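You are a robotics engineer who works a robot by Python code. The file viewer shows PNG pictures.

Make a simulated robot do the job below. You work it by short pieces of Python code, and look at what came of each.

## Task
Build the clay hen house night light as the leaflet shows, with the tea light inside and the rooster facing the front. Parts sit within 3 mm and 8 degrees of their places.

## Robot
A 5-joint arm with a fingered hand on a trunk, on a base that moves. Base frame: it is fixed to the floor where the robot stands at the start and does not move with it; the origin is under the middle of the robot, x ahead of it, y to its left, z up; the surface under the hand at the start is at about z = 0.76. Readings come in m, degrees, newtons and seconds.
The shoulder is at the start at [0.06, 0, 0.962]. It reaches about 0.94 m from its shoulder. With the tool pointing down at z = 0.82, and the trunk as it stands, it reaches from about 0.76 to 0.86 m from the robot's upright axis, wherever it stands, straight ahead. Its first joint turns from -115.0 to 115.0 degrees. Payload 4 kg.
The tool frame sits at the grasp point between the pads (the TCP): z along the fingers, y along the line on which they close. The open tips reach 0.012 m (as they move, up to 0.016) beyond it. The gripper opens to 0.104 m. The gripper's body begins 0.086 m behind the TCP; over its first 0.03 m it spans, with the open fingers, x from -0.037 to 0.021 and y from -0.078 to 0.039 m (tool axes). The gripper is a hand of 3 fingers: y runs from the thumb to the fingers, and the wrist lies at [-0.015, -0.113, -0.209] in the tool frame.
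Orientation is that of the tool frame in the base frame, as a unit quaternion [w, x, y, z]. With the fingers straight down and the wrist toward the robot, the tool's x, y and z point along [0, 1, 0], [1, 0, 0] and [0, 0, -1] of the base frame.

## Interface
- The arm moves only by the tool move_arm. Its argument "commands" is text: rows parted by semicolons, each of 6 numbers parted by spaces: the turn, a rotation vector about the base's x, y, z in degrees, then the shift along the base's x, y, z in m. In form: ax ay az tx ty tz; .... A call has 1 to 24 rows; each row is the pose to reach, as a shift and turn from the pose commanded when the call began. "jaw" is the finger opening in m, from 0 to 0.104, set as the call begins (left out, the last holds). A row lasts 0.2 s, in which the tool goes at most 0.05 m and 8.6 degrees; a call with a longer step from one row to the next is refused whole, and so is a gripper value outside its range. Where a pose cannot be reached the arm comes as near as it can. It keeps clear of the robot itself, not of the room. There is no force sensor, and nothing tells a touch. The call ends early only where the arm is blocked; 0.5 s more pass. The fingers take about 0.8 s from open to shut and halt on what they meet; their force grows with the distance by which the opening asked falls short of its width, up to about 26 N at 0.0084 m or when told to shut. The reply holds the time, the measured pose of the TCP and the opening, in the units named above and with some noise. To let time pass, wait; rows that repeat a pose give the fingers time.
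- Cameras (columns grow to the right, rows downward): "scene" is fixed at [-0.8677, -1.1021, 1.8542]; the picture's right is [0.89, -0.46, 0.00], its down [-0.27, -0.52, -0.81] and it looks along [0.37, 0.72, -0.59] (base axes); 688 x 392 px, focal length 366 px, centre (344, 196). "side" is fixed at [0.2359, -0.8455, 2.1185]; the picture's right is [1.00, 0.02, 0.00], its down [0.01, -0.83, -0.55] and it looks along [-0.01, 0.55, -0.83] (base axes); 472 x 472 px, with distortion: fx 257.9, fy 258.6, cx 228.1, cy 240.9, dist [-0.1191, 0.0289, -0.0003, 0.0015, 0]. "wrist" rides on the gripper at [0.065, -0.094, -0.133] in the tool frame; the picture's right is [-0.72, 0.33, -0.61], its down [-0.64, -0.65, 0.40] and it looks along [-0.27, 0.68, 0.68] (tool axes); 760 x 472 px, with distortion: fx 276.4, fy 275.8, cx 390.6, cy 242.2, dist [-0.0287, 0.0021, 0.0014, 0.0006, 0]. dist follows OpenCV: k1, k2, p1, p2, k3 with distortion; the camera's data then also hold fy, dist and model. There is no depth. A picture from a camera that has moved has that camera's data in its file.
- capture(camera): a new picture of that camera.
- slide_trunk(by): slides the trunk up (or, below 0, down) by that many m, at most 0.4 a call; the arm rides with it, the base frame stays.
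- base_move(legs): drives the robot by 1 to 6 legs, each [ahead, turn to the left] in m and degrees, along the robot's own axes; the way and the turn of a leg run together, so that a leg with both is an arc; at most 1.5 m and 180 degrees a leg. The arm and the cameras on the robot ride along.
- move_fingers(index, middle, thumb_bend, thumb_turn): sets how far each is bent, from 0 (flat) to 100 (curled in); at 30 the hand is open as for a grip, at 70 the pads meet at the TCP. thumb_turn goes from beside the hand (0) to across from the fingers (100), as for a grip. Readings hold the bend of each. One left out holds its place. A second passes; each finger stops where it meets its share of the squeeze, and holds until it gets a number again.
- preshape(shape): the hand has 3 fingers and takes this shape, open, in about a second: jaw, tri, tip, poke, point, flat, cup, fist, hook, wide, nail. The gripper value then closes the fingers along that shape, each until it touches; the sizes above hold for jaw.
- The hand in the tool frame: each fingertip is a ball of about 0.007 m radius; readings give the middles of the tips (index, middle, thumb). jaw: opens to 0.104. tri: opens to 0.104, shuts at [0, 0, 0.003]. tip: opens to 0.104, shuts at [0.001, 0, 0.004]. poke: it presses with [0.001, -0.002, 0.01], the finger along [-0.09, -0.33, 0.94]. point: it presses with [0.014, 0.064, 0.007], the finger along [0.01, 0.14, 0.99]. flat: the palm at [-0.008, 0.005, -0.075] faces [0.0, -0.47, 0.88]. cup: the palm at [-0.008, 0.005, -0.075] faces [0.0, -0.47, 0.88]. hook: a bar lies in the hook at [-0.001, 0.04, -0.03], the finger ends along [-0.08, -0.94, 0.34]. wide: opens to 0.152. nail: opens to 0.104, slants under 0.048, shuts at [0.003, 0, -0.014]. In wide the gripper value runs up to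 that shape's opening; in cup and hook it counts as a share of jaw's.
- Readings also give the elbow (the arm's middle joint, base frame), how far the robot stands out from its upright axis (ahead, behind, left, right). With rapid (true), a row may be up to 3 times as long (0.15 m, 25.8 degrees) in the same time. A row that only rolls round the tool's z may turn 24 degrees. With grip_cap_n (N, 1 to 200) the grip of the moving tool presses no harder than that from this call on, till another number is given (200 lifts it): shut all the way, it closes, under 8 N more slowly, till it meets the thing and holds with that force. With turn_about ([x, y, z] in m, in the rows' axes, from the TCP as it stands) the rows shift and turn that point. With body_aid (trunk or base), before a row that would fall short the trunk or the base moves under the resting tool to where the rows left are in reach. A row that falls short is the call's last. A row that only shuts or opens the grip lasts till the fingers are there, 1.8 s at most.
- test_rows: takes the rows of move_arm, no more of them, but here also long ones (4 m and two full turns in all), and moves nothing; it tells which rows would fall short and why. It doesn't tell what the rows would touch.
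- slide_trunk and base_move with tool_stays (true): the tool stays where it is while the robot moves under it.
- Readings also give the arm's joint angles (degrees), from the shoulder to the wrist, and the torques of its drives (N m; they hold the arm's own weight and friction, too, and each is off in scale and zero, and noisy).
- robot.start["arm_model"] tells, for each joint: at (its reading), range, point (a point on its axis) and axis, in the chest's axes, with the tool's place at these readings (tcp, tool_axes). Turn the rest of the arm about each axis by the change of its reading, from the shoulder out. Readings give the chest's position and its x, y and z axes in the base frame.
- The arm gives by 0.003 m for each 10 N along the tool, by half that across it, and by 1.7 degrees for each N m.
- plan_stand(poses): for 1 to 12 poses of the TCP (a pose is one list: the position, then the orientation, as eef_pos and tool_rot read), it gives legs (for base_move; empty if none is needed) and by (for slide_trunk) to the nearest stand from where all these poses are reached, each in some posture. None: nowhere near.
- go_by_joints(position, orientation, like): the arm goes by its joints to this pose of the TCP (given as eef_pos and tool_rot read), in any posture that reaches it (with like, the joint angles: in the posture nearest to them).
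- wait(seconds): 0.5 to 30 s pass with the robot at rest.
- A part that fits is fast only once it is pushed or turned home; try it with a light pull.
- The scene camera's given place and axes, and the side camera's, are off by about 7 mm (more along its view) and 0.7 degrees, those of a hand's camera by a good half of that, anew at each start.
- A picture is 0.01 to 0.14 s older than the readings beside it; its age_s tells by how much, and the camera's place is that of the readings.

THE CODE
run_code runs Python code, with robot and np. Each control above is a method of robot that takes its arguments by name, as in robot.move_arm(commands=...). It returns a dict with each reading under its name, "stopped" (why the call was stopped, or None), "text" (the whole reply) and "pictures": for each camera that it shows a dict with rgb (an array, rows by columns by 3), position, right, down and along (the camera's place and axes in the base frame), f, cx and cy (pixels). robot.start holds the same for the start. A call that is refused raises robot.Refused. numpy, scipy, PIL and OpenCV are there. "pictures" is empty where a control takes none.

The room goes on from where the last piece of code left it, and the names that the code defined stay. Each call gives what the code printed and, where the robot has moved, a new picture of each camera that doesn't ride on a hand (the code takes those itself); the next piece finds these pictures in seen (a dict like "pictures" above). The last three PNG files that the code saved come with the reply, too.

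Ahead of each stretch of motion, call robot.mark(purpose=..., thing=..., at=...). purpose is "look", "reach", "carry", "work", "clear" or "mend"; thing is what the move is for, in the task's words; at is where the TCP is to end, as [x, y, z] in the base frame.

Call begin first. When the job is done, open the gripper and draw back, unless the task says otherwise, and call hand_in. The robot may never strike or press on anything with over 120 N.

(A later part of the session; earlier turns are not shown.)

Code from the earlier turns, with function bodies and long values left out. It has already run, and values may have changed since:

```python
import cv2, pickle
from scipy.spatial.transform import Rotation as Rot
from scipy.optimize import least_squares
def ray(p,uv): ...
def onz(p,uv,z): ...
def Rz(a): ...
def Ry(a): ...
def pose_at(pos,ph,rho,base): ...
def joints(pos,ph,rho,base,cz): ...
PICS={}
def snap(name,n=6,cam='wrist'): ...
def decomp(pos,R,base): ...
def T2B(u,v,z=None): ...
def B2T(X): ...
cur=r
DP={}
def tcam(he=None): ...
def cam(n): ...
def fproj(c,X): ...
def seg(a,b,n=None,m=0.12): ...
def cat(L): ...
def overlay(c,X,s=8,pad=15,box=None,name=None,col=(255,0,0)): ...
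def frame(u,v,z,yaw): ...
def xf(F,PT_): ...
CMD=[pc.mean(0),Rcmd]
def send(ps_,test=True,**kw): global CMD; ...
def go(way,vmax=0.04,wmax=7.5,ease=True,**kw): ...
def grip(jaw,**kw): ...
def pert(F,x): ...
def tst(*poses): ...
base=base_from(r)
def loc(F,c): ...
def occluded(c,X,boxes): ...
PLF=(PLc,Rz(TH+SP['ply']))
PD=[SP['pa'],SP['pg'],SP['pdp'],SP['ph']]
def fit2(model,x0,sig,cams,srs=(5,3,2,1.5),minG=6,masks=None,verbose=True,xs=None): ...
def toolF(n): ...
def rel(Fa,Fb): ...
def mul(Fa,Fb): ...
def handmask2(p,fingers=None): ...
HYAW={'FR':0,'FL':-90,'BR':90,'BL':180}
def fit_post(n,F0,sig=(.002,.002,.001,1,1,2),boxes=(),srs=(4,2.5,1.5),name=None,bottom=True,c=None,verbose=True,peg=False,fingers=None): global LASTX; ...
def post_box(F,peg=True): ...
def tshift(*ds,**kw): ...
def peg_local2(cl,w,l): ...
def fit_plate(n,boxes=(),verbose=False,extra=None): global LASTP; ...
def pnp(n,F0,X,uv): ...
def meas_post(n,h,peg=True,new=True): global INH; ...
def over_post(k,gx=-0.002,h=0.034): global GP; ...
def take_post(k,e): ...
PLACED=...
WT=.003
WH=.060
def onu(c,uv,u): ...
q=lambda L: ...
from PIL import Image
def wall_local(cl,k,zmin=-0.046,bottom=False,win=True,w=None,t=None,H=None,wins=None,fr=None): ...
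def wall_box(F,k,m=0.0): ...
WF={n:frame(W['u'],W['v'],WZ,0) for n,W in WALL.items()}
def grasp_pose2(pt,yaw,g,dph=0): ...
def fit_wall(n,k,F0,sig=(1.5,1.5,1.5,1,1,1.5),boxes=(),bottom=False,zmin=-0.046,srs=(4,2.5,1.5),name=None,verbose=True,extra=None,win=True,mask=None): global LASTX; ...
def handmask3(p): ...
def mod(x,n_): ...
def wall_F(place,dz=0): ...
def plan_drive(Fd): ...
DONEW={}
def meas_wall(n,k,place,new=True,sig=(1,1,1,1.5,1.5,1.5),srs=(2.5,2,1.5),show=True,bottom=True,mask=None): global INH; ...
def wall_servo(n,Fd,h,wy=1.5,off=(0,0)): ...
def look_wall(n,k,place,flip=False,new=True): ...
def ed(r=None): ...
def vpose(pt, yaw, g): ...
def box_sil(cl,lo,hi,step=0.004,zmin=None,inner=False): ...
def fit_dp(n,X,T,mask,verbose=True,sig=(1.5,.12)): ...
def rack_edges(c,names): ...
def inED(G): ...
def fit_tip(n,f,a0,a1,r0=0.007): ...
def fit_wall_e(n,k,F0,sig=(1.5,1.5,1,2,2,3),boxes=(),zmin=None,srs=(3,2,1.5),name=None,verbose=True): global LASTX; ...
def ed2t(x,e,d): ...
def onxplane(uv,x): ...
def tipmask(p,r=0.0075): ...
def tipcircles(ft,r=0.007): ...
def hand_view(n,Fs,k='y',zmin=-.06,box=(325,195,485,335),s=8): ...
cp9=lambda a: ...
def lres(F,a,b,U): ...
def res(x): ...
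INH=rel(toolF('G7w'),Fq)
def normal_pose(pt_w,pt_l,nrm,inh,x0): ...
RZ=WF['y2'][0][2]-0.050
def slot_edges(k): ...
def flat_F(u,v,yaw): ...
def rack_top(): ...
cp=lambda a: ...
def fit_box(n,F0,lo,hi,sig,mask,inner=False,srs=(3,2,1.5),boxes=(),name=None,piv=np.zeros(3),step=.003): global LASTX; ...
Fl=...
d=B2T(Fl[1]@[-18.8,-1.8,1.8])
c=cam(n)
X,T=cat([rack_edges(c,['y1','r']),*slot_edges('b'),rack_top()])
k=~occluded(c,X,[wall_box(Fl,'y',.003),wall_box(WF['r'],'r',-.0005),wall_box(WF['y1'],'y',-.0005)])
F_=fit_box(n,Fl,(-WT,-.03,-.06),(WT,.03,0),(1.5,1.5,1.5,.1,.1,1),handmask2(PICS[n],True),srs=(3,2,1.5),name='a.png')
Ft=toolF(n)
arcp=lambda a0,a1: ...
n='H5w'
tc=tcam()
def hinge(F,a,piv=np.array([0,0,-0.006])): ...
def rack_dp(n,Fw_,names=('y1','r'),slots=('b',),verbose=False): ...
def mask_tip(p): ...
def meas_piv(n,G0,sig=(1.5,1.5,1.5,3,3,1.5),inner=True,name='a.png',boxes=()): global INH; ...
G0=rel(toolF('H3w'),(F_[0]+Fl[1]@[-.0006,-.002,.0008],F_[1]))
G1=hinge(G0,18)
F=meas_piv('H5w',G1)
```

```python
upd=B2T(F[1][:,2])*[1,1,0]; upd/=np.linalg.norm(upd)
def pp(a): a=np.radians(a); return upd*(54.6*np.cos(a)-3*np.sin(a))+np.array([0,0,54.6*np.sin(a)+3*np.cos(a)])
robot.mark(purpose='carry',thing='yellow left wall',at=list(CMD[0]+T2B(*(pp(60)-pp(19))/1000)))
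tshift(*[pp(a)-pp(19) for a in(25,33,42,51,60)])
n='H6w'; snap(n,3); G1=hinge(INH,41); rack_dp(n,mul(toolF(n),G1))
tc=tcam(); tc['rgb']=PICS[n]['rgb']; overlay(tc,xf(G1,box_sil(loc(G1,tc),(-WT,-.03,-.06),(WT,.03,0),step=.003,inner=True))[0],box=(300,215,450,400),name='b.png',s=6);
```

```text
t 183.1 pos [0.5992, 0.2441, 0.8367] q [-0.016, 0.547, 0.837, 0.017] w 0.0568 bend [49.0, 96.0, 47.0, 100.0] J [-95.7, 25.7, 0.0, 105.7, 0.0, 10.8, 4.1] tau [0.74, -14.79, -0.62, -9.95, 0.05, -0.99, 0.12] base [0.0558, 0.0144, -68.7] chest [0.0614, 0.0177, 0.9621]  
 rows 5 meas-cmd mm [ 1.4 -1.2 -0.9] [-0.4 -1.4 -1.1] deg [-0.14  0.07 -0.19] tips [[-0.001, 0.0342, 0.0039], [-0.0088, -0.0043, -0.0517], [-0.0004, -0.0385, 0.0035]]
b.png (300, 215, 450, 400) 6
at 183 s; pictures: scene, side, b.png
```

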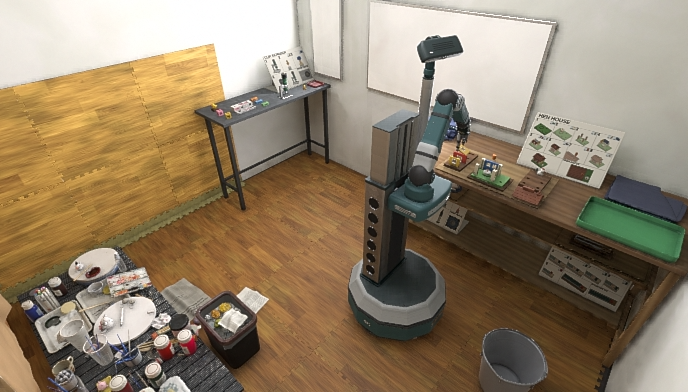

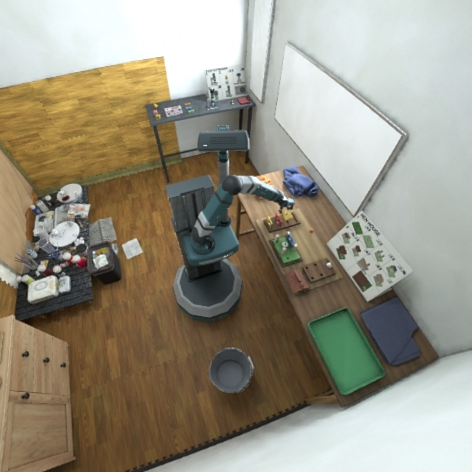

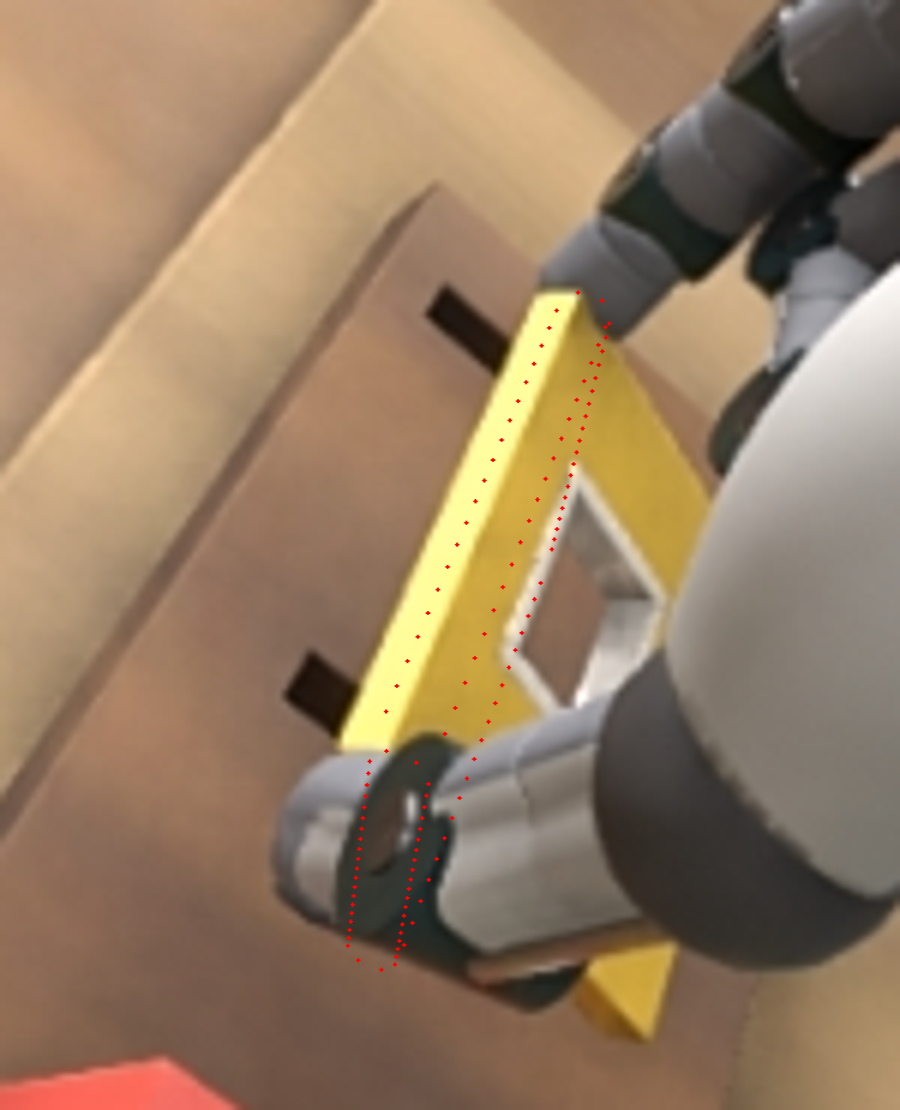

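```python
n='H7w'; snap(n,3); print('change',np.abs(PICS[n]['f32']-PICS['H6w']['f32'])[280:380,370:420].mean())
G1=hinge(INH,8); rack_dp(n,mul(toolF(n),G1),verbose=True); F=meas_piv(n,G1,sig=(1.5,1.5,1.5,3,5,1.5))
c=cam(n)
def mod(x,n_): return xf(frame(0.6125,0,0,0),seg((-.06,0.039+x[0]/1000,0.767+x[1]/1000),(.10,0.039+x[0]/1000,0.767+x[1]/1000),30))
cp=lambda a:np.array(a,float)/6+[300,215]-.5
def onv(c,uv,v):
    d=B2T(ray(c,uv)); o=B2T(c['position']); return o+d*((v-o[1])/d[:,1])[:,None]
print(B2T(onz(c,cp([(436,185),(230,480),(10,825)]),RZ)).round(4)); print(onv(c,cp([(392,220),(215,465),(5,795)]),0.039).round(4))
Image.fromarray(PICS[n]['rgb']).resize((1520,944),Image.LANCZOS).save('b.png')
```

```text
change 1.8199779
 fit [ 0.5365 -0.1365 -1.9705  0.142  -0.2708 -0.01  ]  sd [0.1249 0.0995 0.3366 0.0943 0.0836 0.0498] n 61 med px 0.12
 fit [-0.387   0.148   0.154  -2.0867 -0.9844 -0.1962]  sd [0.2963 0.1602 0.3498 0.2109 0.5548 0.2621] n 70 med px 0.07
 fit [-0.0044  0.006   0.0162 -0.0063  0.0157 -0.0066]  sd [0.296  0.1602 0.3504 0.2075 0.5479 0.2705] n 70 med px 0.07
a.png (328, 233, 443, 418) 6
up [-0.073  0.904  0.421] elev 24.9 width axis [0.997 0.073 0.017] foot [ 0.6497 -0.0262  0.8086]
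tips in wall frame [array([-0.2, 37.4, -6.4]), array([ -0.3, -35.3,  -5.2])]
[[0.7234 0.0387 0.7827]
 [0.659  0.0401 0.7827]
 [0.6081 0.0393 0.7827]]
[[0.7225 0.039  0.7704]
 [0.6714 0.039  0.7626]
 [0.6149 0.039  0.7693]]
at 183 s; pictures: a.png, b.png
```

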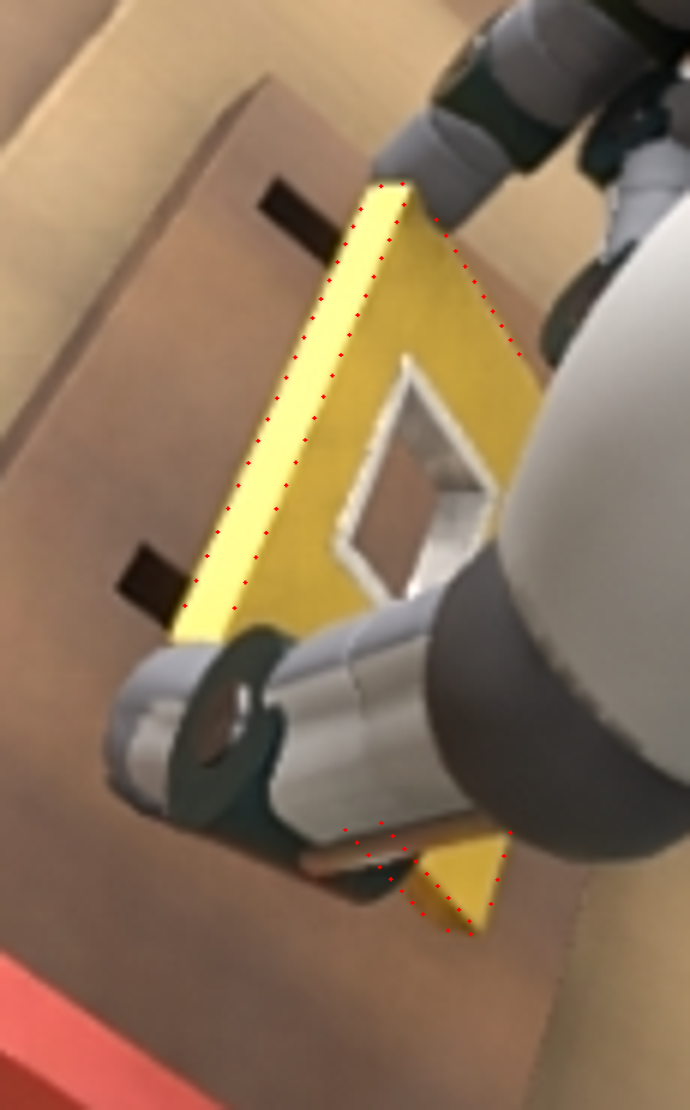

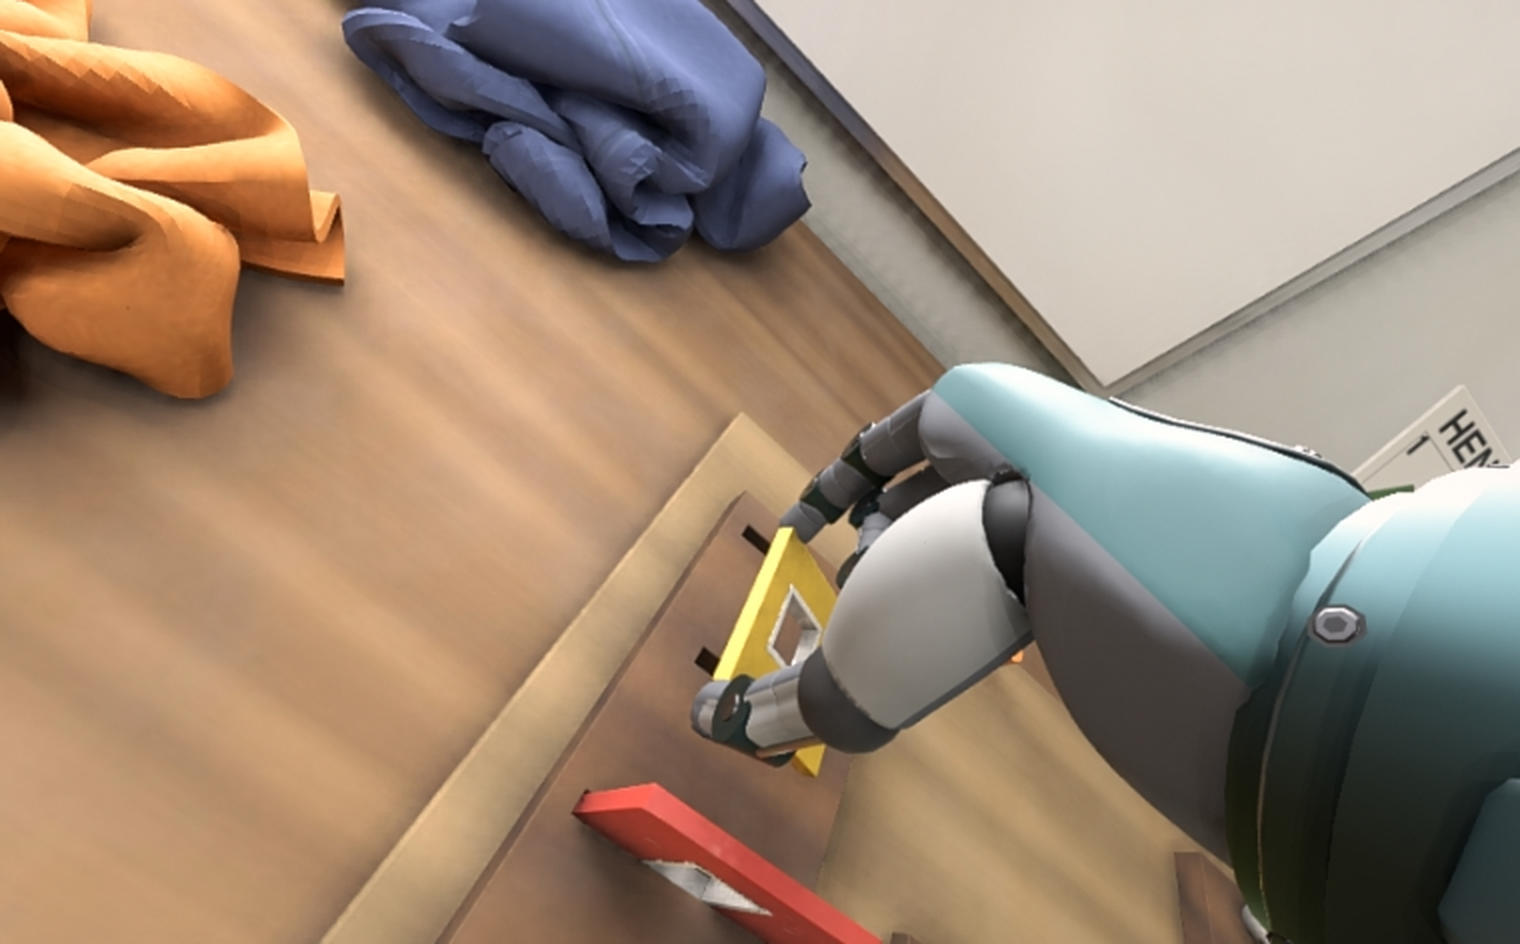

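```python
c=cam('E0w'); top=B2T(onz(c,np.array([(432,488),(187,287)])/2-.5,RZ)); print(top.round(4),onu(c,np.array([(418,517),(184,306),(300,412)])/2-.5,top[:,0].mean()).round(4))
PIV=np.array([0,0,-0.0058])
def axis_pose(pt_w,inh,axis=None,x0=(52,5)):
    axis=T2B(1,0,0) if axis is None else axis; pl=inh[0]+inh[1]@PIV
    def mk(x):
        pos=np.array(pt_w)
        for i in range(4): R=pose_at(pos,x[0],x[1],base)[0]; pos=pt_w-R@pl
        return pos,R
    s=least_squares(lambda x:(mk(x)[1]@inh[1][:,1]-axis)*57.3,x0); pos,R=mk(s.x); return list(pos)+list(s.x),R
inh=rel(CMD,F)
el=lambda R:np.degrees(np.arctan2(R[2,2],B2T(R[:,2])[1]))
wd,Rd=axis_pose(wall_F('left',0.065)[0],inh); print('at the house',np.round(wd[3:],1),'elev',el(Rd@inh[1]))
pinch=lambda a,zc,dv=0:T2B(0.675,0.0392+dv+0.0542*np.cos(np.radians(a))+0.003*np.sin(np.radians(a)),zc+0.0542*np.sin(np.radians(a))-0.003*np.cos(np.radians(a)))
w1,R1=axis_pose(pinch(33,0.7765,0.004),inh); print('start',B2T(w1[:3]),np.round(w1[3:],1),'elev',el(R1@inh[1]),joints(w1[:3],w1[3],w1[4],base,.962)); print(tst((np.array(w1[:3])+[0,0,.03],R1),(np.array(w1[:3]),R1)))
w2,R2=axis_pose(T2B(0.675,0.032,0.829),inh); print('end',np.round(w2[3:],1),'elev',el(R2@inh[1]),'needed there',90+el(R2@inh[1])-el(Rd@inh[1]))
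```

```text
[[ 0.5056 -0.0556  0.7827]
 [ 0.4986  0.0395  0.7827]] [[ 0.5021 -0.0613  0.7628]
 [ 0.5021  0.042   0.7625]
 [ 0.5021 -0.0055  0.7622]]
at the house [ 52.5 -12.6] elev 14.866978384982682
start [0.677  0.0922 0.8102] [52.2 15.6] elev 31.975052067324402 [-100.8433   34.1063   97.5039   10.5544   15.593 ]
every row is in reach
end [52.8  9.4] elev 28.152145383712554 needed there 103.28516699872986
at 183 s; pictures: scene, side
```

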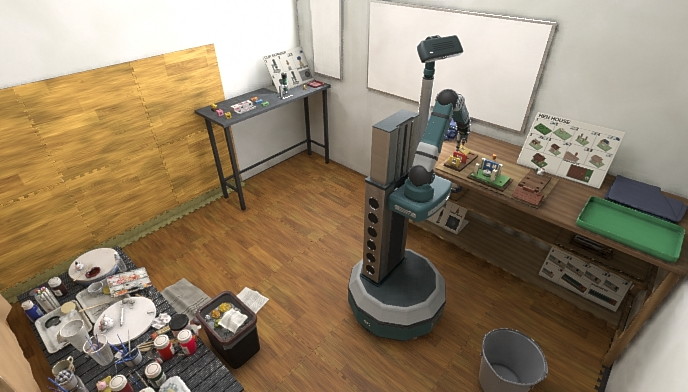

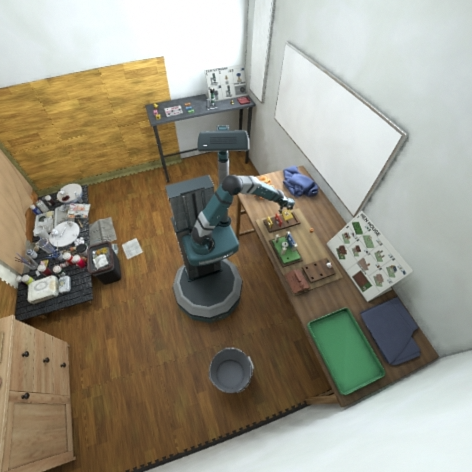

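```python
w1,R1=axis_pose(pinch(32,0.7755,0.004),inh)
robot.mark(purpose='carry',thing='yellow left wall',at=w1[:3])
go([list(np.array(w1[:3])+T2B(-0.004,-0.006,0.026))+[w1[3],w1[4]-1],w1],vmax=0.02)
n='H8w'; snap(n,3); rack_dp(n,mul(toolF(n),INH),verbose=True); F=meas_piv(n,INH)
print('foot edge',[B2T(F[0]+F[1]@[.003,y,-.06]).round(4) for y in(.03,-.03)])
```

```text
t 184.7 pos [0.6038, 0.3188, 0.8067] q [-0.069, 0.574, 0.815, 0.045] w 0.0568 bend [49.0, 96.0, 47.0, 100.0] J [-100.9, 34.2, 0.0, 97.7, 0.0, 10.3, 15.6] tau [0.94, -16.92, -0.46, -8.89, -0.06, -1.03, 0.1] base [0.0558, 0.0144, -68.7] chest [0.0614, 0.0178, 0.9621]  
 rows 6 meas-cmd mm [ 2.2  0.5 -2.3] [-0.7  0.2 -1.7] deg [-0.12  0.02  0.12] tips [[-0.001, 0.0342, 0.0039], [-0.0088, -0.0043, -0.0517], [-0.0004, -0.0385, 0.0035]]
 fit [ 0.92   -1.3258 -1.5129  0.0534  0.0265 -0.0275]  sd [0.492  0.202  0.5393 0.1106 0.1059 0.0995] n 32 med px 0.14
 fit [ 0.3648  0.103  -0.174   0.68    1.0994 -0.2163]  sd [0.3108 0.1257 0.393  0.1971 0.5909 0.2172] n 70 med px 0.08
 fit [ 0.0313  0.0092 -0.0085 -0.0126  0.0613 -0.0217]  sd [0.3109 0.1256 0.3947 0.1984 0.5905 0.2126] n 70 med px 0.09
a.png (328, 233, 443, 418) 6
up [0.009 0.838 0.546] elev 33.1 width axis [ 1.     0.001 -0.019] foot [0.6764 0.0451 0.7713]
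tips in wall frame [array([ 0.3, 37. , -5.8]), array([ -0.6, -35.7,  -5.5])]
foot edge [array([0.7064, 0.0435, 0.7732]), array([0.6464, 0.0434, 0.7744])]
at 185 s; pictures: scene, side, a.png
```

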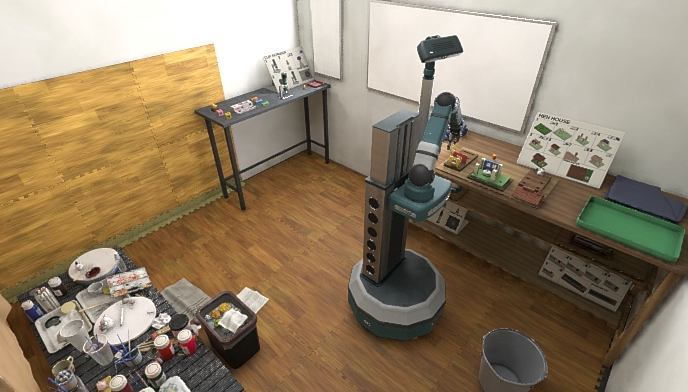

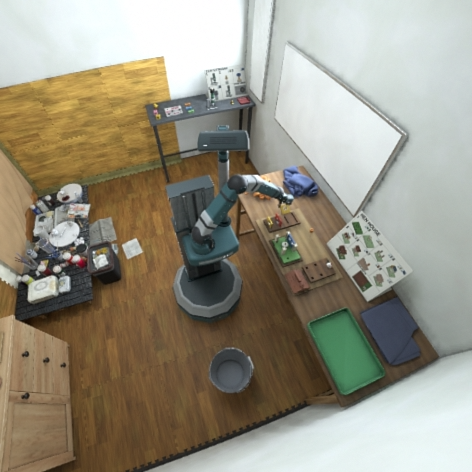

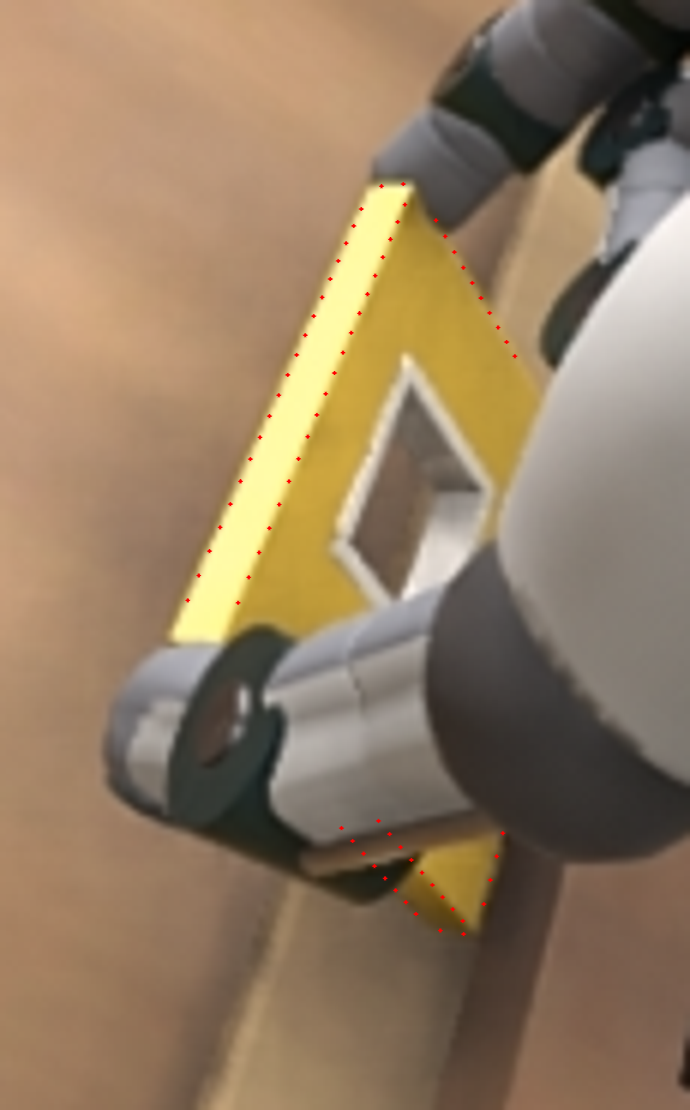

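```python
inh=rel(CMD,F); u0=B2T(F[0])[0]
pinch=lambda a,zc,dv=0:T2B(u0,0.0392+dv+0.0542*np.cos(np.radians(a))+0.003*np.sin(np.radians(a)),zc+0.0542*np.sin(np.radians(a))-0.003*np.cos(np.radians(a)))
def ap(pt):
    w_,R_=axis_pose(pt,inh); return np.array(w_[:3]),R_
ps=[ap(pinch(33,0.7738,0.0005))]+[ap(pinch(a,0.7738)) for a in(36,41,47,54,62)]
robot.mark(purpose='work',thing='yellow left wall',at=list(ps[-1][0]))
send(ps)
n='H9w'; snap(n,3); G1=hinge(INH,31); rack_dp(n,mul(toolF(n),G1),verbose=True)
tc=tcam(); tc['rgb']=PICS[n]['rgb']; overlay(tc,xf(G1,box_sil(loc(G1,tc),(-WT,-.03,-.06),(WT,.03,0),step=.003,inner=True))[0],box=(300,215,450,400),name='b.png',s=6);
```

```text
t 186.3 pos [0.613, 0.296, 0.8279] q [-0.055, 0.575, 0.815, 0.047] w 0.0568 bend [49.0, 96.0, 47.0, 100.0] J [-98.8, 31.4, 0.0, 99.0, 0.0, 10.9, 13.3] tau [1.14, -16.26, -0.28, -8.81, 0.11, -0.94, 0.17] base [0.0558, 0.0144, -68.7] chest [0.0613, 0.0177, 0.9621]  
 rows 6 meas-cmd mm [ 3.   0.5 -0. ] [ 0.7 -0.9  0.2] deg [ 0.05 -0.09 -0.05] tips [[-0.001, 0.0342, 0.0039], [-0.0088, -0.0043, -0.0517], [-0.0004, -0.0385, 0.0035]]
 fit [ 0.9771 -1.5915 -3.0285  0.0621  0.0489  0.003 ]  sd [0.485  0.1659 0.5497 0.11   0.1134 0.0874] n 22 med px 0.11
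b.png (300, 215, 450, 400) 6
at 186 s; pictures: scene, side, b.png
```

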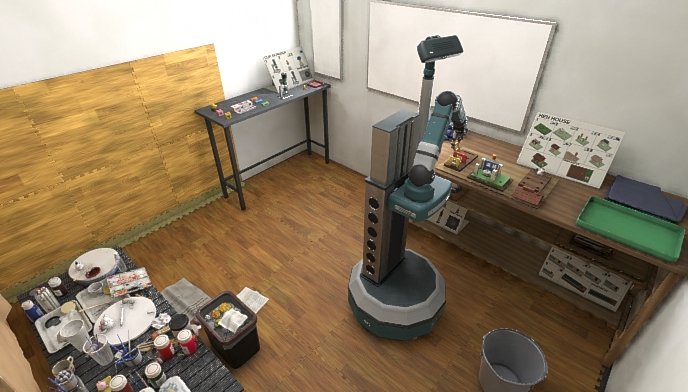

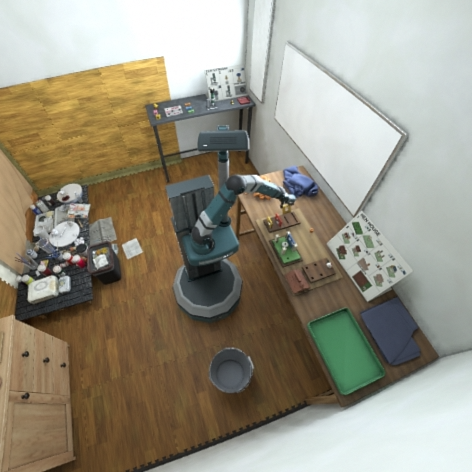

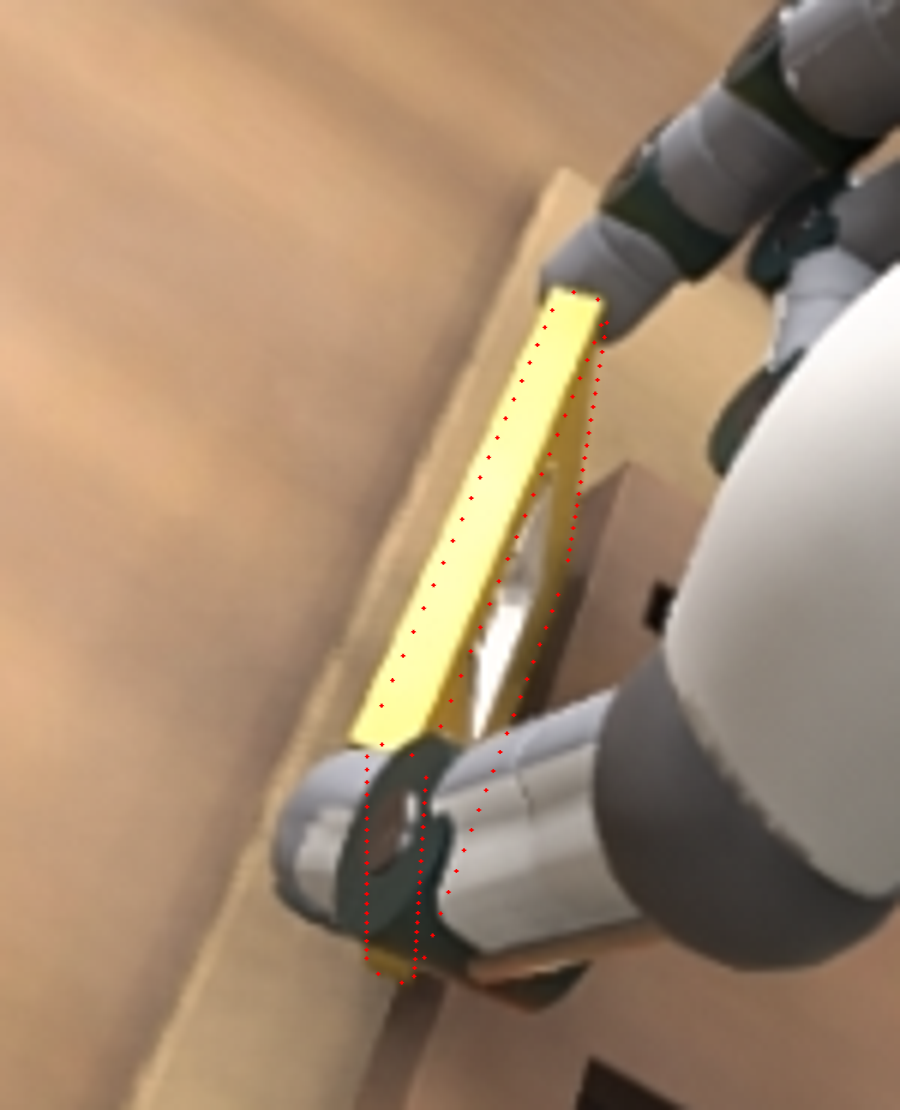

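```python
F=meas_piv(n,G1,name=None); print('foot edge',[B2T(F[0]+F[1]@[.003,y,-.06]).round(4) for y in(.03,-.03)])
inh=rel(CMD,F); pv=B2T(F[0]+F[1]@PIV); print('pinch now',pv,'model',B2T(pinch(62,0.7738)))
ps=[ap(pinch(a,0.7738)) for a in(69,77,85)]+[ap(T2B(u0,0.0392+0.003/np.sin(np.radians(a))+0.0455/np.tan(np.radians(a)),0.8282)) for a in(93,99,103.5)]
print([B2T(p_[0]).round(4) for p_ in ps])
send(ps)
n='I0w'; snap(n,3); Fg=mul(toolF(n),INH); G1=hinge(INH,103.5-el(Fg[1])); rack_dp(n,mul(toolF(n),G1),verbose=True)
tc=tcam(); tc['rgb']=PICS[n]['rgb']; overlay(tc,xf(G1,box_sil(loc(G1,tc),(-WT,-.03,-.06),(WT,.03,0),step=.003,inner=True))[0],box=(270,215,440,400),name='b.png',s=6);
```

```text
fit [ 0.6465  1.8749  0.3432  2.5126 -0.6748 -0.2074]  sd [1.1392 0.4517 1.0021 0.5069 1.3624 0.4806] n 65 med px 0.1
 fit [ 0.3851  0.1363 -0.0041 -0.1725  0.4819 -0.1342]  sd [1.1406 0.4504 1.001  0.505  1.3852 0.4584] n 64 med px 0.09
up [-0.014  0.422  0.907] elev 65.0 width axis [ 1.    -0.009  0.019] foot [0.68   0.0455 0.7722]
tips in wall frame [array([ 1. , 35.4, -7.1]), array([  1. , -37.3,  -6.4])]
foot edge [array([0.71  , 0.0425, 0.774 ]), array([0.65  , 0.043 , 0.7728])]
pinch now [0.6793 0.0683 0.8213] model [0.6769 0.0673 0.8202]
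[array([0.6747, 0.0628, 0.8298]), array([0.6747, 0.0557, 0.8324]), array([0.6747, 0.0484, 0.8339]), array([0.6747, 0.0413, 0.8346]), array([0.6747, 0.0366, 0.8346]), array([0.6747, 0.0329, 0.8346])]
t 187.8 pos [0.6218, 0.2614, 0.8347] q [-0.039, 0.571, 0.819, 0.022] w 0.0568 bend [49.0, 96.0, 47.0, 100.0] J [-95.8, 30.1, 0.0, 99.0, 0.0, 14.0, 8.6] tau [1.68, -16.06, -0.18, -9.7, 0.02, -0.9, 0.12] base [0.0558, 0.0144, -68.7] chest [0.0613, 0.0177, 0.9621]  
 rows 6 meas-cmd mm [ 1.5  0.1 -0.5] [-1.  -0.3  0.1] deg [-0.11  0.16  0.24] tips [[-0.001, 0.0342, 0.0039], [-0.0088, -0.0043, -0.0517], [-0.0004, -0.0385, 0.0035]]
 fit [-0.0905 -1.21   -2.1272  0.0878 -0.0656  0.0188]  sd [0.0856 0.18   0.3755 0.1084 0.0997 0.1005] n 27 med px 0.14
b.png (270, 215, 440, 400) 6
at 188 s; pictures: scene, side, b.png
```

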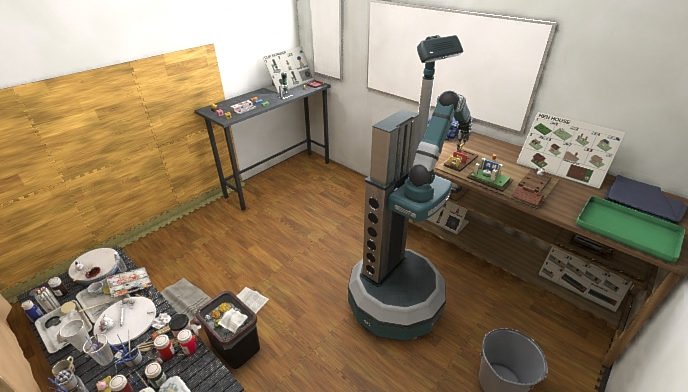

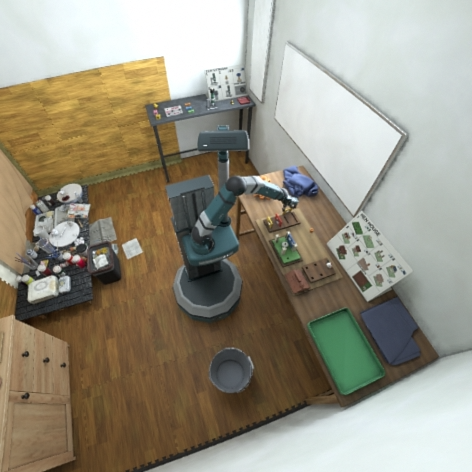

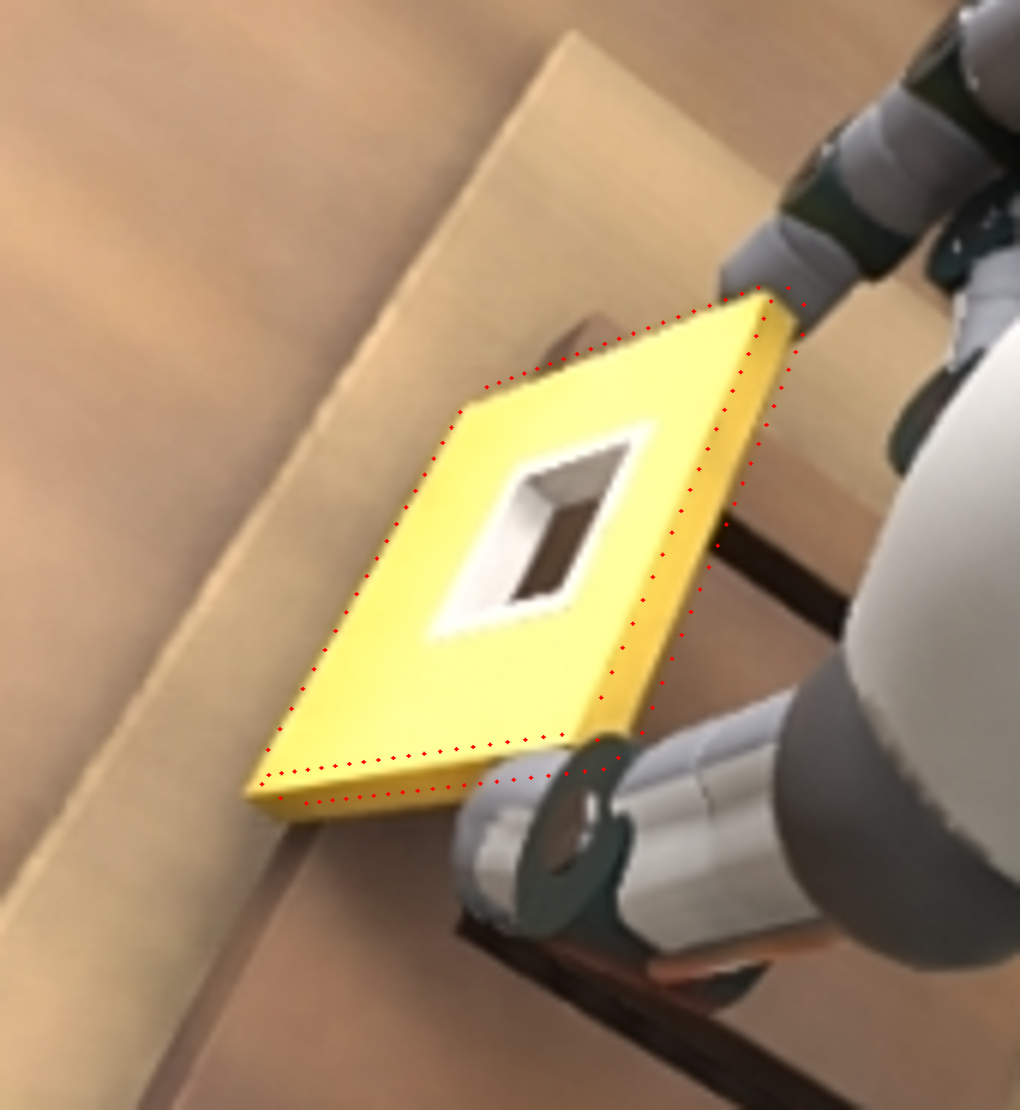

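```python
F=meas_piv(n,G1,name=None,sig=(2.5,2.5,2.5,3,3,2),inner=False); print('elev',el(F[1]))
inh=rel(CMD,F); Fd=wall_F('left')
wd,Rd=axis_pose(Fd[0]+[0,0,PD[3]+0.010-0.0058],inh); print('at the house',B2T(wd[:3]),np.round(wd[3:],1),'elev',el(Rd@inh[1]))
az,ph,rho=decomp(*CMD,base)
robot.mark(purpose='carry',thing='yellow left wall',at=list(np.array(wd[:3])-[0,0,0.057]))
go([list(CMD[0]+T2B(0,0.002,0.02))+[ph,rho],list(CMD[0]+T2B(-0.01,-0.02,0.072))+[ph,rho-2],list(T2B(0.60,-0.075,wd[2]+0.006))+[ph,(rho+wd[4])/2],wd],vmax=0.025)
n='I1w'; snap(n,3); Fg=mul(toolF(n),INH); wb=[wall_box(G,kk,.0005) for kk,G in DONEW.values()]
fit_plate(n,[wall_box(Fg,'y',.002)]+wb,True); Fg=mul(toolF(n),INH)
c=cam(n); overlay(c,np.vstack([LASTP,xf(Fg,box_sil(loc(Fg,c),(-WT,-.03,-.06),(WT,.03,0),step=.003,inner=True))[0]]),box=(270,225,460,430),name='a.png',s=6);
```

```text
fit [  7.4423  -0.0099 -10.0221  -0.6181   2.5989  -1.0992]  sd [0.3432 0.1194 0.5437 0.1784 0.3053 0.157 ] n 72 med px 0.07
 fit [ 0.3098 -0.0617 -0.4412  0.0738  0.0586  0.0794]  sd [0.3353 0.1189 0.5215 0.1767 0.3138 0.1525] n 73 med px 0.07
up [ 0.046 -0.242  0.969] elev 75.8 width axis [ 0.999 -0.012 -0.05 ] foot [0.6793 0.0426 0.7656]
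tips in wall frame [array([-4.5, 27.6,  4.5]), array([ -2.9, -45.1,   2. ])]
elev 103.99552118799278
at the house [ 0.5312 -0.1404  0.93  ] [ 49.8 -14.4] elev 89.4763023403283
t 190.9 pos [0.5484, 0.0495, 0.9288] q [0.076, 0.562, 0.823, -0.031] w 0.0568 bend [49.0, 96.0, 47.0, 100.0] J [-78.6, -0.3, 0.0, 124.4, 0.0, 16.0, -14.5] tau [1.44, -7.72, -0.18, -10.5, 0.01, -1.06, 0.09] base [0.0558, 0.0144, -68.7] chest [0.0612, 0.0177, 0.9621]  
 rows 13 meas-cmd mm [ 1.4  0.7 -1.7] [ 1.2 -0.2 -1.2] deg [-0.14  0.24  0.08] tips [[-0.001, 0.0342, 0.0039], [-0.0088, -0.0043, -0.0517], [-0.0004, -0.0385, 0.0035]]
 fit [-0.5921 -0.2496 -1.1295 -0.1321 -0.1075 -0.1137]  sd [0.1506 0.1311 0.2025 0.0621 0.0613 0.0373] n 174 med px 0.15
a.png (270, 225, 460, 430) 5
at 191 s; pictures: scene, side, a.png
```

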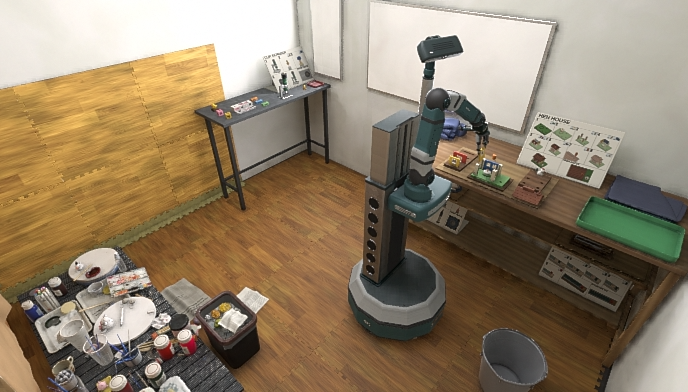

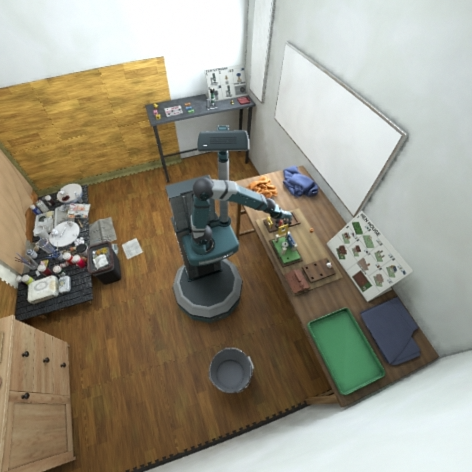

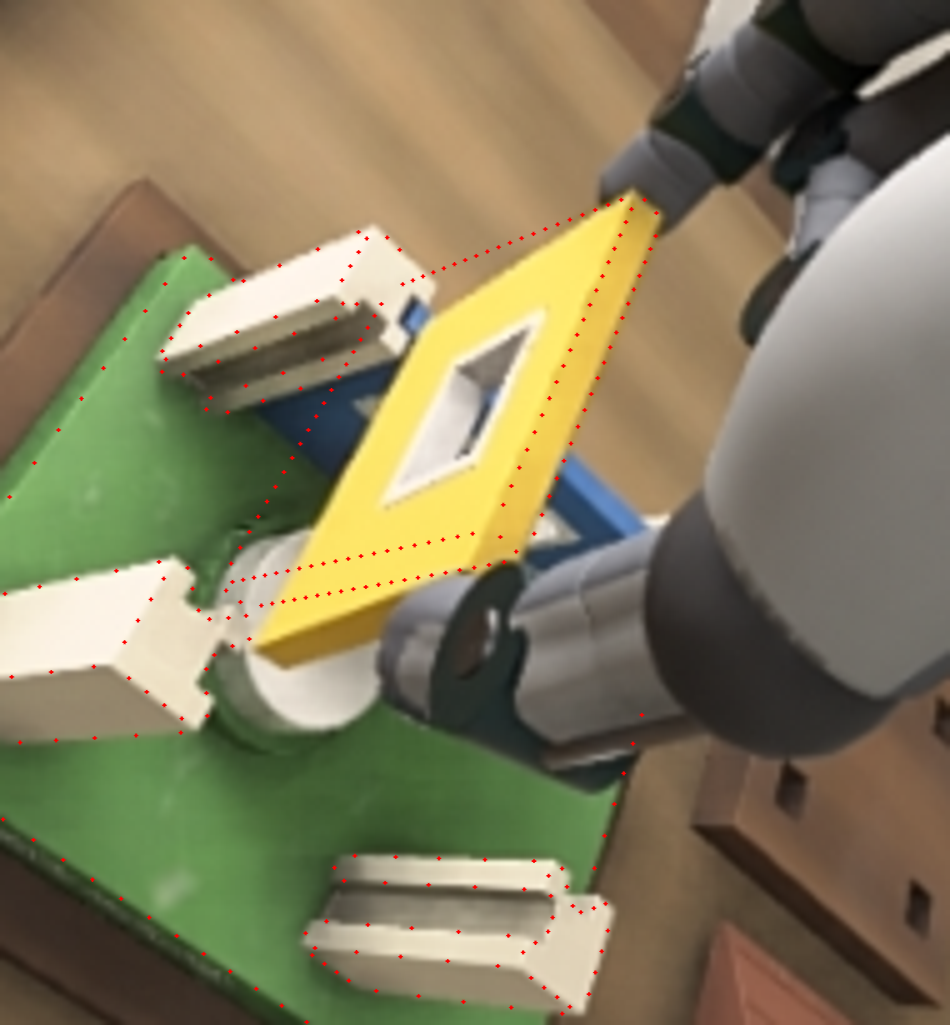

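```python
n='I1w'; cp=lambda a:np.array(a,float)/5+[270,225]-.5
Xc=[(-WT,.03,-.06),(-WT,-.03,-.06),(WT,-.03,-.06),(-WT,.03,0),(WT,.03,0),(-WT,.0129,-.0105),(-WT,-.0129,-.0365),(-WT,-.0129,-.0105)]
F=pnp(n,Fg,Xc,cp([(428,320),(256,648),(287,667),(633,191),(662,216),(546,309),(382,506),(473,462)]))
def rep(n,F):
    Ft=toolF(n); print('elev',el(F[1]).round(1),'width axis',B2T(F[1][:,1]).round(3),'tips in wall frame',[(F[1].T@(Ft[0]+Ft[1]@f-F[0])*1000).round(1) for f in np.array(PICS[n]['reading']['fingertips'])[[0,2]]])
rep(n,F)
def meas_side(n,F0,place,sig=(1.5,1.5,1.5,2,2,2),srs=(2.5,2,1.5),show=True):
    global INH,LASTX
    c=cam(n); m=mask_tip(PICS[n]); cl=loc(F0,c)
    X,T=cat([box_sil(cl,(-WT,-.03,-.06),(WT,.03,0),step=.003)]+[wall_local(cl,'y',bottom=True)]); X,T=X,T
    bx=[wall_box(G,kk,.0005) for kk,G in DONEW.values()]+[(G,(-.0092,-.0092,0),(.0092,.0092,.0614)) for G in PLACED.values()]
    k=~occluded(c,xf(F0,(X,T))[0],bx); X,T=X[k],T[k]
    mk=lambda x:pert(F0,np.r_[x[:3]/1000,x[3:]])
    x=fit2(lambda x,n_:xf(mk(x),(X,T)),np.zeros(6),sig,{n:c},srs,8,{n:m},True); F=mk(x); INH=rel(toolF(n),F); rep(n,F)
    Fd=wall_F(place)
    if (F[1][:,0]@Fd[1][:,0])<0: Fd=(Fd[0],Fd[1]@Rz(180))
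    G=rel(Fd,F); print('turn (wall axes)',Rot.from_matrix(G[1]).as_rotvec(degrees=True).round(2),'top',(G[0]*1000).round(2),'axes',B2T(Fd[1].T)[:2].round(1).tolist())
    for s in(1,-1): print('  foot corner',s,'off mm (across, along, over post top)',((G[0]+G[1]@[0,s*.03,-WH]-[0,s*.03,PD[3]-WH])*1000).round(2))
    Xw=xf(F,(X,T))[0]; uv=fproj(c,Xw).astype(int); LASTX=Xw[m[np.clip(uv[:,1],0,471),np.clip(uv[:,0],0,759)]==0]
    if show: overlay(c,np.vstack([LASTX,LASTP]),box=(265,235,435,400),name='a.png',s=7)
    return F,Fd
fit_plate(n,[wall_box(F,'y',.002)]+wb,True); F=pnp(n,F,Xc,cp([(428,320),(256,648),(287,667),(633,191),(662,216),(546,309),(382,506),(473,462)]))
F,Fd=meas_side(n,F,'left')
```

```text
pnp res [ 0.1  0.4 -0.3 -0.6  0.3 -0.  -0.4 -0.1  0.1 -0.1  0.3 -0.4 -0.3  0.4  0.2  0.4]
elev 77.8 width axis [0.998 0.025 0.051] tips in wall frame [array([ 1.6, 37. , -5.1]), array([  1.3, -35.7,  -3.6])]
 fit [-0.601  -0.2408 -1.0898 -0.1293 -0.1023 -0.1095]  sd [0.1465 0.1201 0.1708 0.0561 0.0611 0.0372] n 187 med px 0.14
pnp res [ 0.1  0.4 -0.3 -0.6  0.3 -0.  -0.4 -0.1  0.1 -0.1  0.3 -0.4 -0.3  0.4  0.2  0.4]
 fit [-0.2252 -0.0408  0.009  -0.0374  0.5562 -0.0631]  sd [0.3712 0.1606 0.3468 0.0889 0.2547 0.1335] n 153 med px 0.13
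elev 77.9 width axis [0.999 0.024 0.042] tips in wall frame [array([ 1.6, 37.3, -4.7]), array([  1.4, -35.4,  -4. ])]
turn (wall axes) [  2.53 -12.08   1.08] top [ -8.35 -10.07  77.9 ] axes [[0.0, -1.0, 0.0], [1.0, 0.0, 0.0]]
  foot corner 1 off mm (across, along, over post top) [ 3.47 -7.36 19.09]
  foot corner -1 off mm (across, along, over post top) [ 4.88 -7.29 16.58]
a.png (265, 235, 435, 400) 6
at 191 s; pictures: a.png
```

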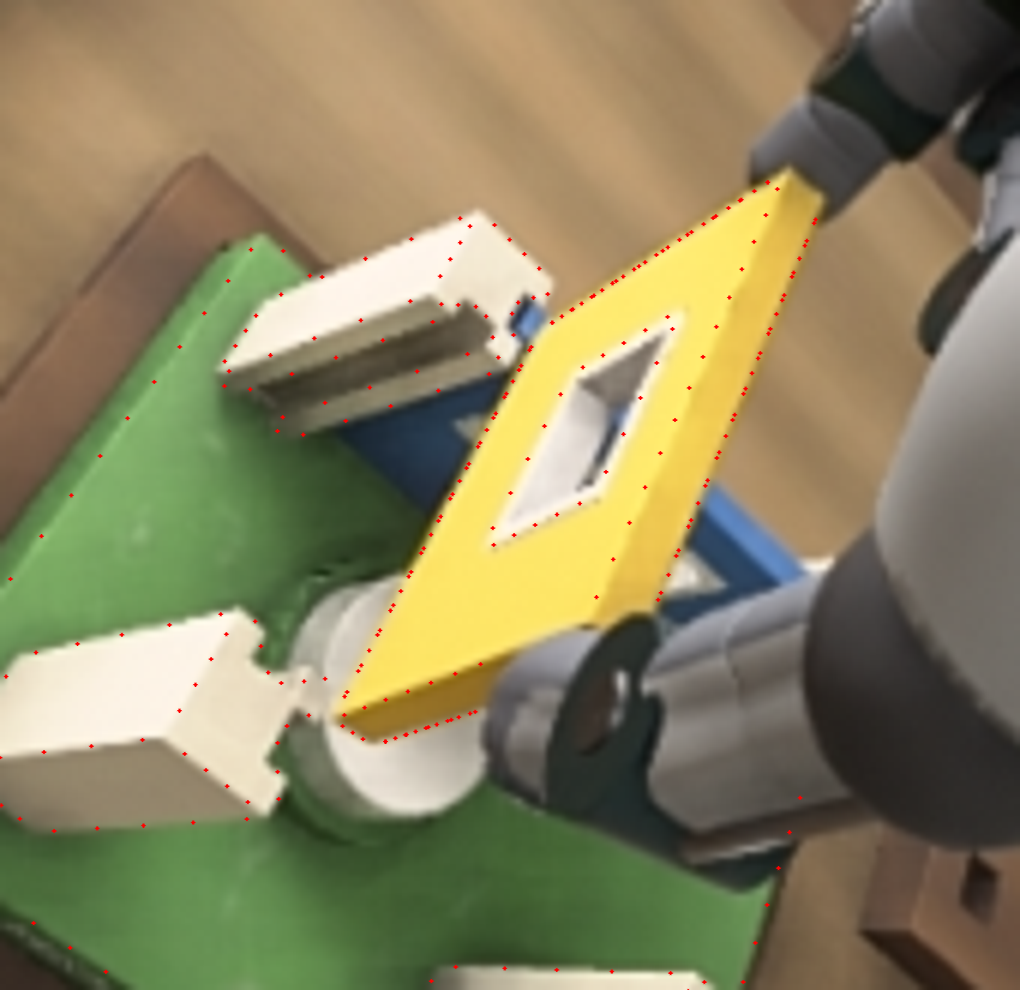

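```python
def refit_post(n,h,extra_boxes=()):
    bx=[post_box(G,False) for k,G in PLACED.items() if k!=h]+[wall_box(G,kk,0) for kk,G in DONEW.values()]+list(extra_boxes)
    F_=fit_post(n,PLACED[h],sig=(.0005,.0005,.0002,.5,.5,1),srs=(2.5,1.5),boxes=bx,verbose=False,fingers=True)
    G=rel(PLF,F_); print(h,'foot',(G[0]*1000).round(2),'top',((G[0]+G[1][:,2]*PD[3])*1000).round(2),Rot.from_matrix(G[1]@Rz(-HYAW[h])).as_rotvec(degrees=True).round(2)); return F_
new={h:refit_post(n,h,[wall_box(F,'y',.002)]) for h in PLACED}; PLACED.update(new)
def foot_pose(F,Fd,h,off=(0,0)):
    inh=rel(CMD,F); tgt=Fd[0]+[0,0,PD[3]-WH+h]+Fd[1]@[off[0],off[1],0]; pt=F[0]+F[1]@PIV
    for i in range(4):
        w_,R_=axis_pose(pt,inh,Fd[1][:,1],decomp(*CMD,base)[1:]); G=mul((np.array(w_[:3]),R_),inh); pt=pt+tgt-(G[0]-G[1][:,2]*WH)
    return w_
Fd=wall_F('left'); Fd=(Fd[0],Fd[1]@Rz(180))
w=foot_pose(F,Fd,0.003); print(B2T(w[:3])-B2T(CMD[0]),w[3:])
go([w],vmax=0.012)
n='I2w'; snap(n,3); fit_plate(n,[wall_box(mul(toolF(n),INH),'y',.002)]+wb); F,Fd=meas_side(n,mul(toolF(n),INH),'left')
```

```text
BR foot [ 35.72 -46.     0.  ] top [ 35.88 -46.1   61.45] [ 0.09  0.15 -0.52]
BL foot [36.16 45.81 -0.04] top [36.14 45.84 61.41] [-0.03 -0.01  0.41]
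FR foot [-35.95 -46.91   0.  ] top [-35.98 -46.88  61.45] [-0.03 -0.03 -0.4 ]
FL foot [-36.21  45.7   -0.01] top [-36.13  45.59  61.43] [ 0.1   0.07 -0.52]
[ 0.0101  0.0022 -0.0146] [np.float64(52.43188238455975), np.float64(-12.35656867784779)]
t 191.9 pos [0.5571, 0.0538, 0.9132] q [0.053, 0.57, 0.819, -0.04] w 0.0568 bend [49.0, 96.0, 47.0, 100.0] J [-78.9, 3.4, 0.0, 121.9, 0.0, 17.3, -12.6] tau [0.39, -9.79, -0.53, -9.46, -0.01, -0.97, 0.09] base [0.0558, 0.0144, -68.7] chest [0.0611, 0.0177, 0.9621]  
 rows 2 meas-cmd mm [ 2.8 -1.7 -1.3] [ 1.2 -1.4 -2.2] deg [-0.18 -0.03  0.17] tips [[-0.001, 0.0342, 0.0039], [-0.0088, -0.0043, -0.0517], [-0.0004, -0.0385, 0.0035]]
 fit [ 0.3041  0.0754 -0.0909 -0.5157  0.2896 -0.1696]  sd [0.3317 0.161  0.3529 0.0915 0.2391 0.1271] n 154 med px 0.12
elev 79.1 width axis [ 1.    -0.002 -0.005] tips in wall frame [array([ 1.5, 37. , -4.4]), array([  1.4, -35.7,  -4.2])]
turn (wall axes) [ -0.32 -10.86  -0.08] top [-9.79 -0.23 63.54] axes [[0.0, -1.0, 0.0], [1.0, 0.0, 0.0]]
  foot corner 1 off mm (across, along, over post top) [ 1.58 -0.57  3.  ]
  foot corner -1 off mm (across, along, over post top) [ 1.46 -0.57  3.33]
a.png (265, 235, 435, 400) 6
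at 192 s; pictures: scene, side, a.png
```

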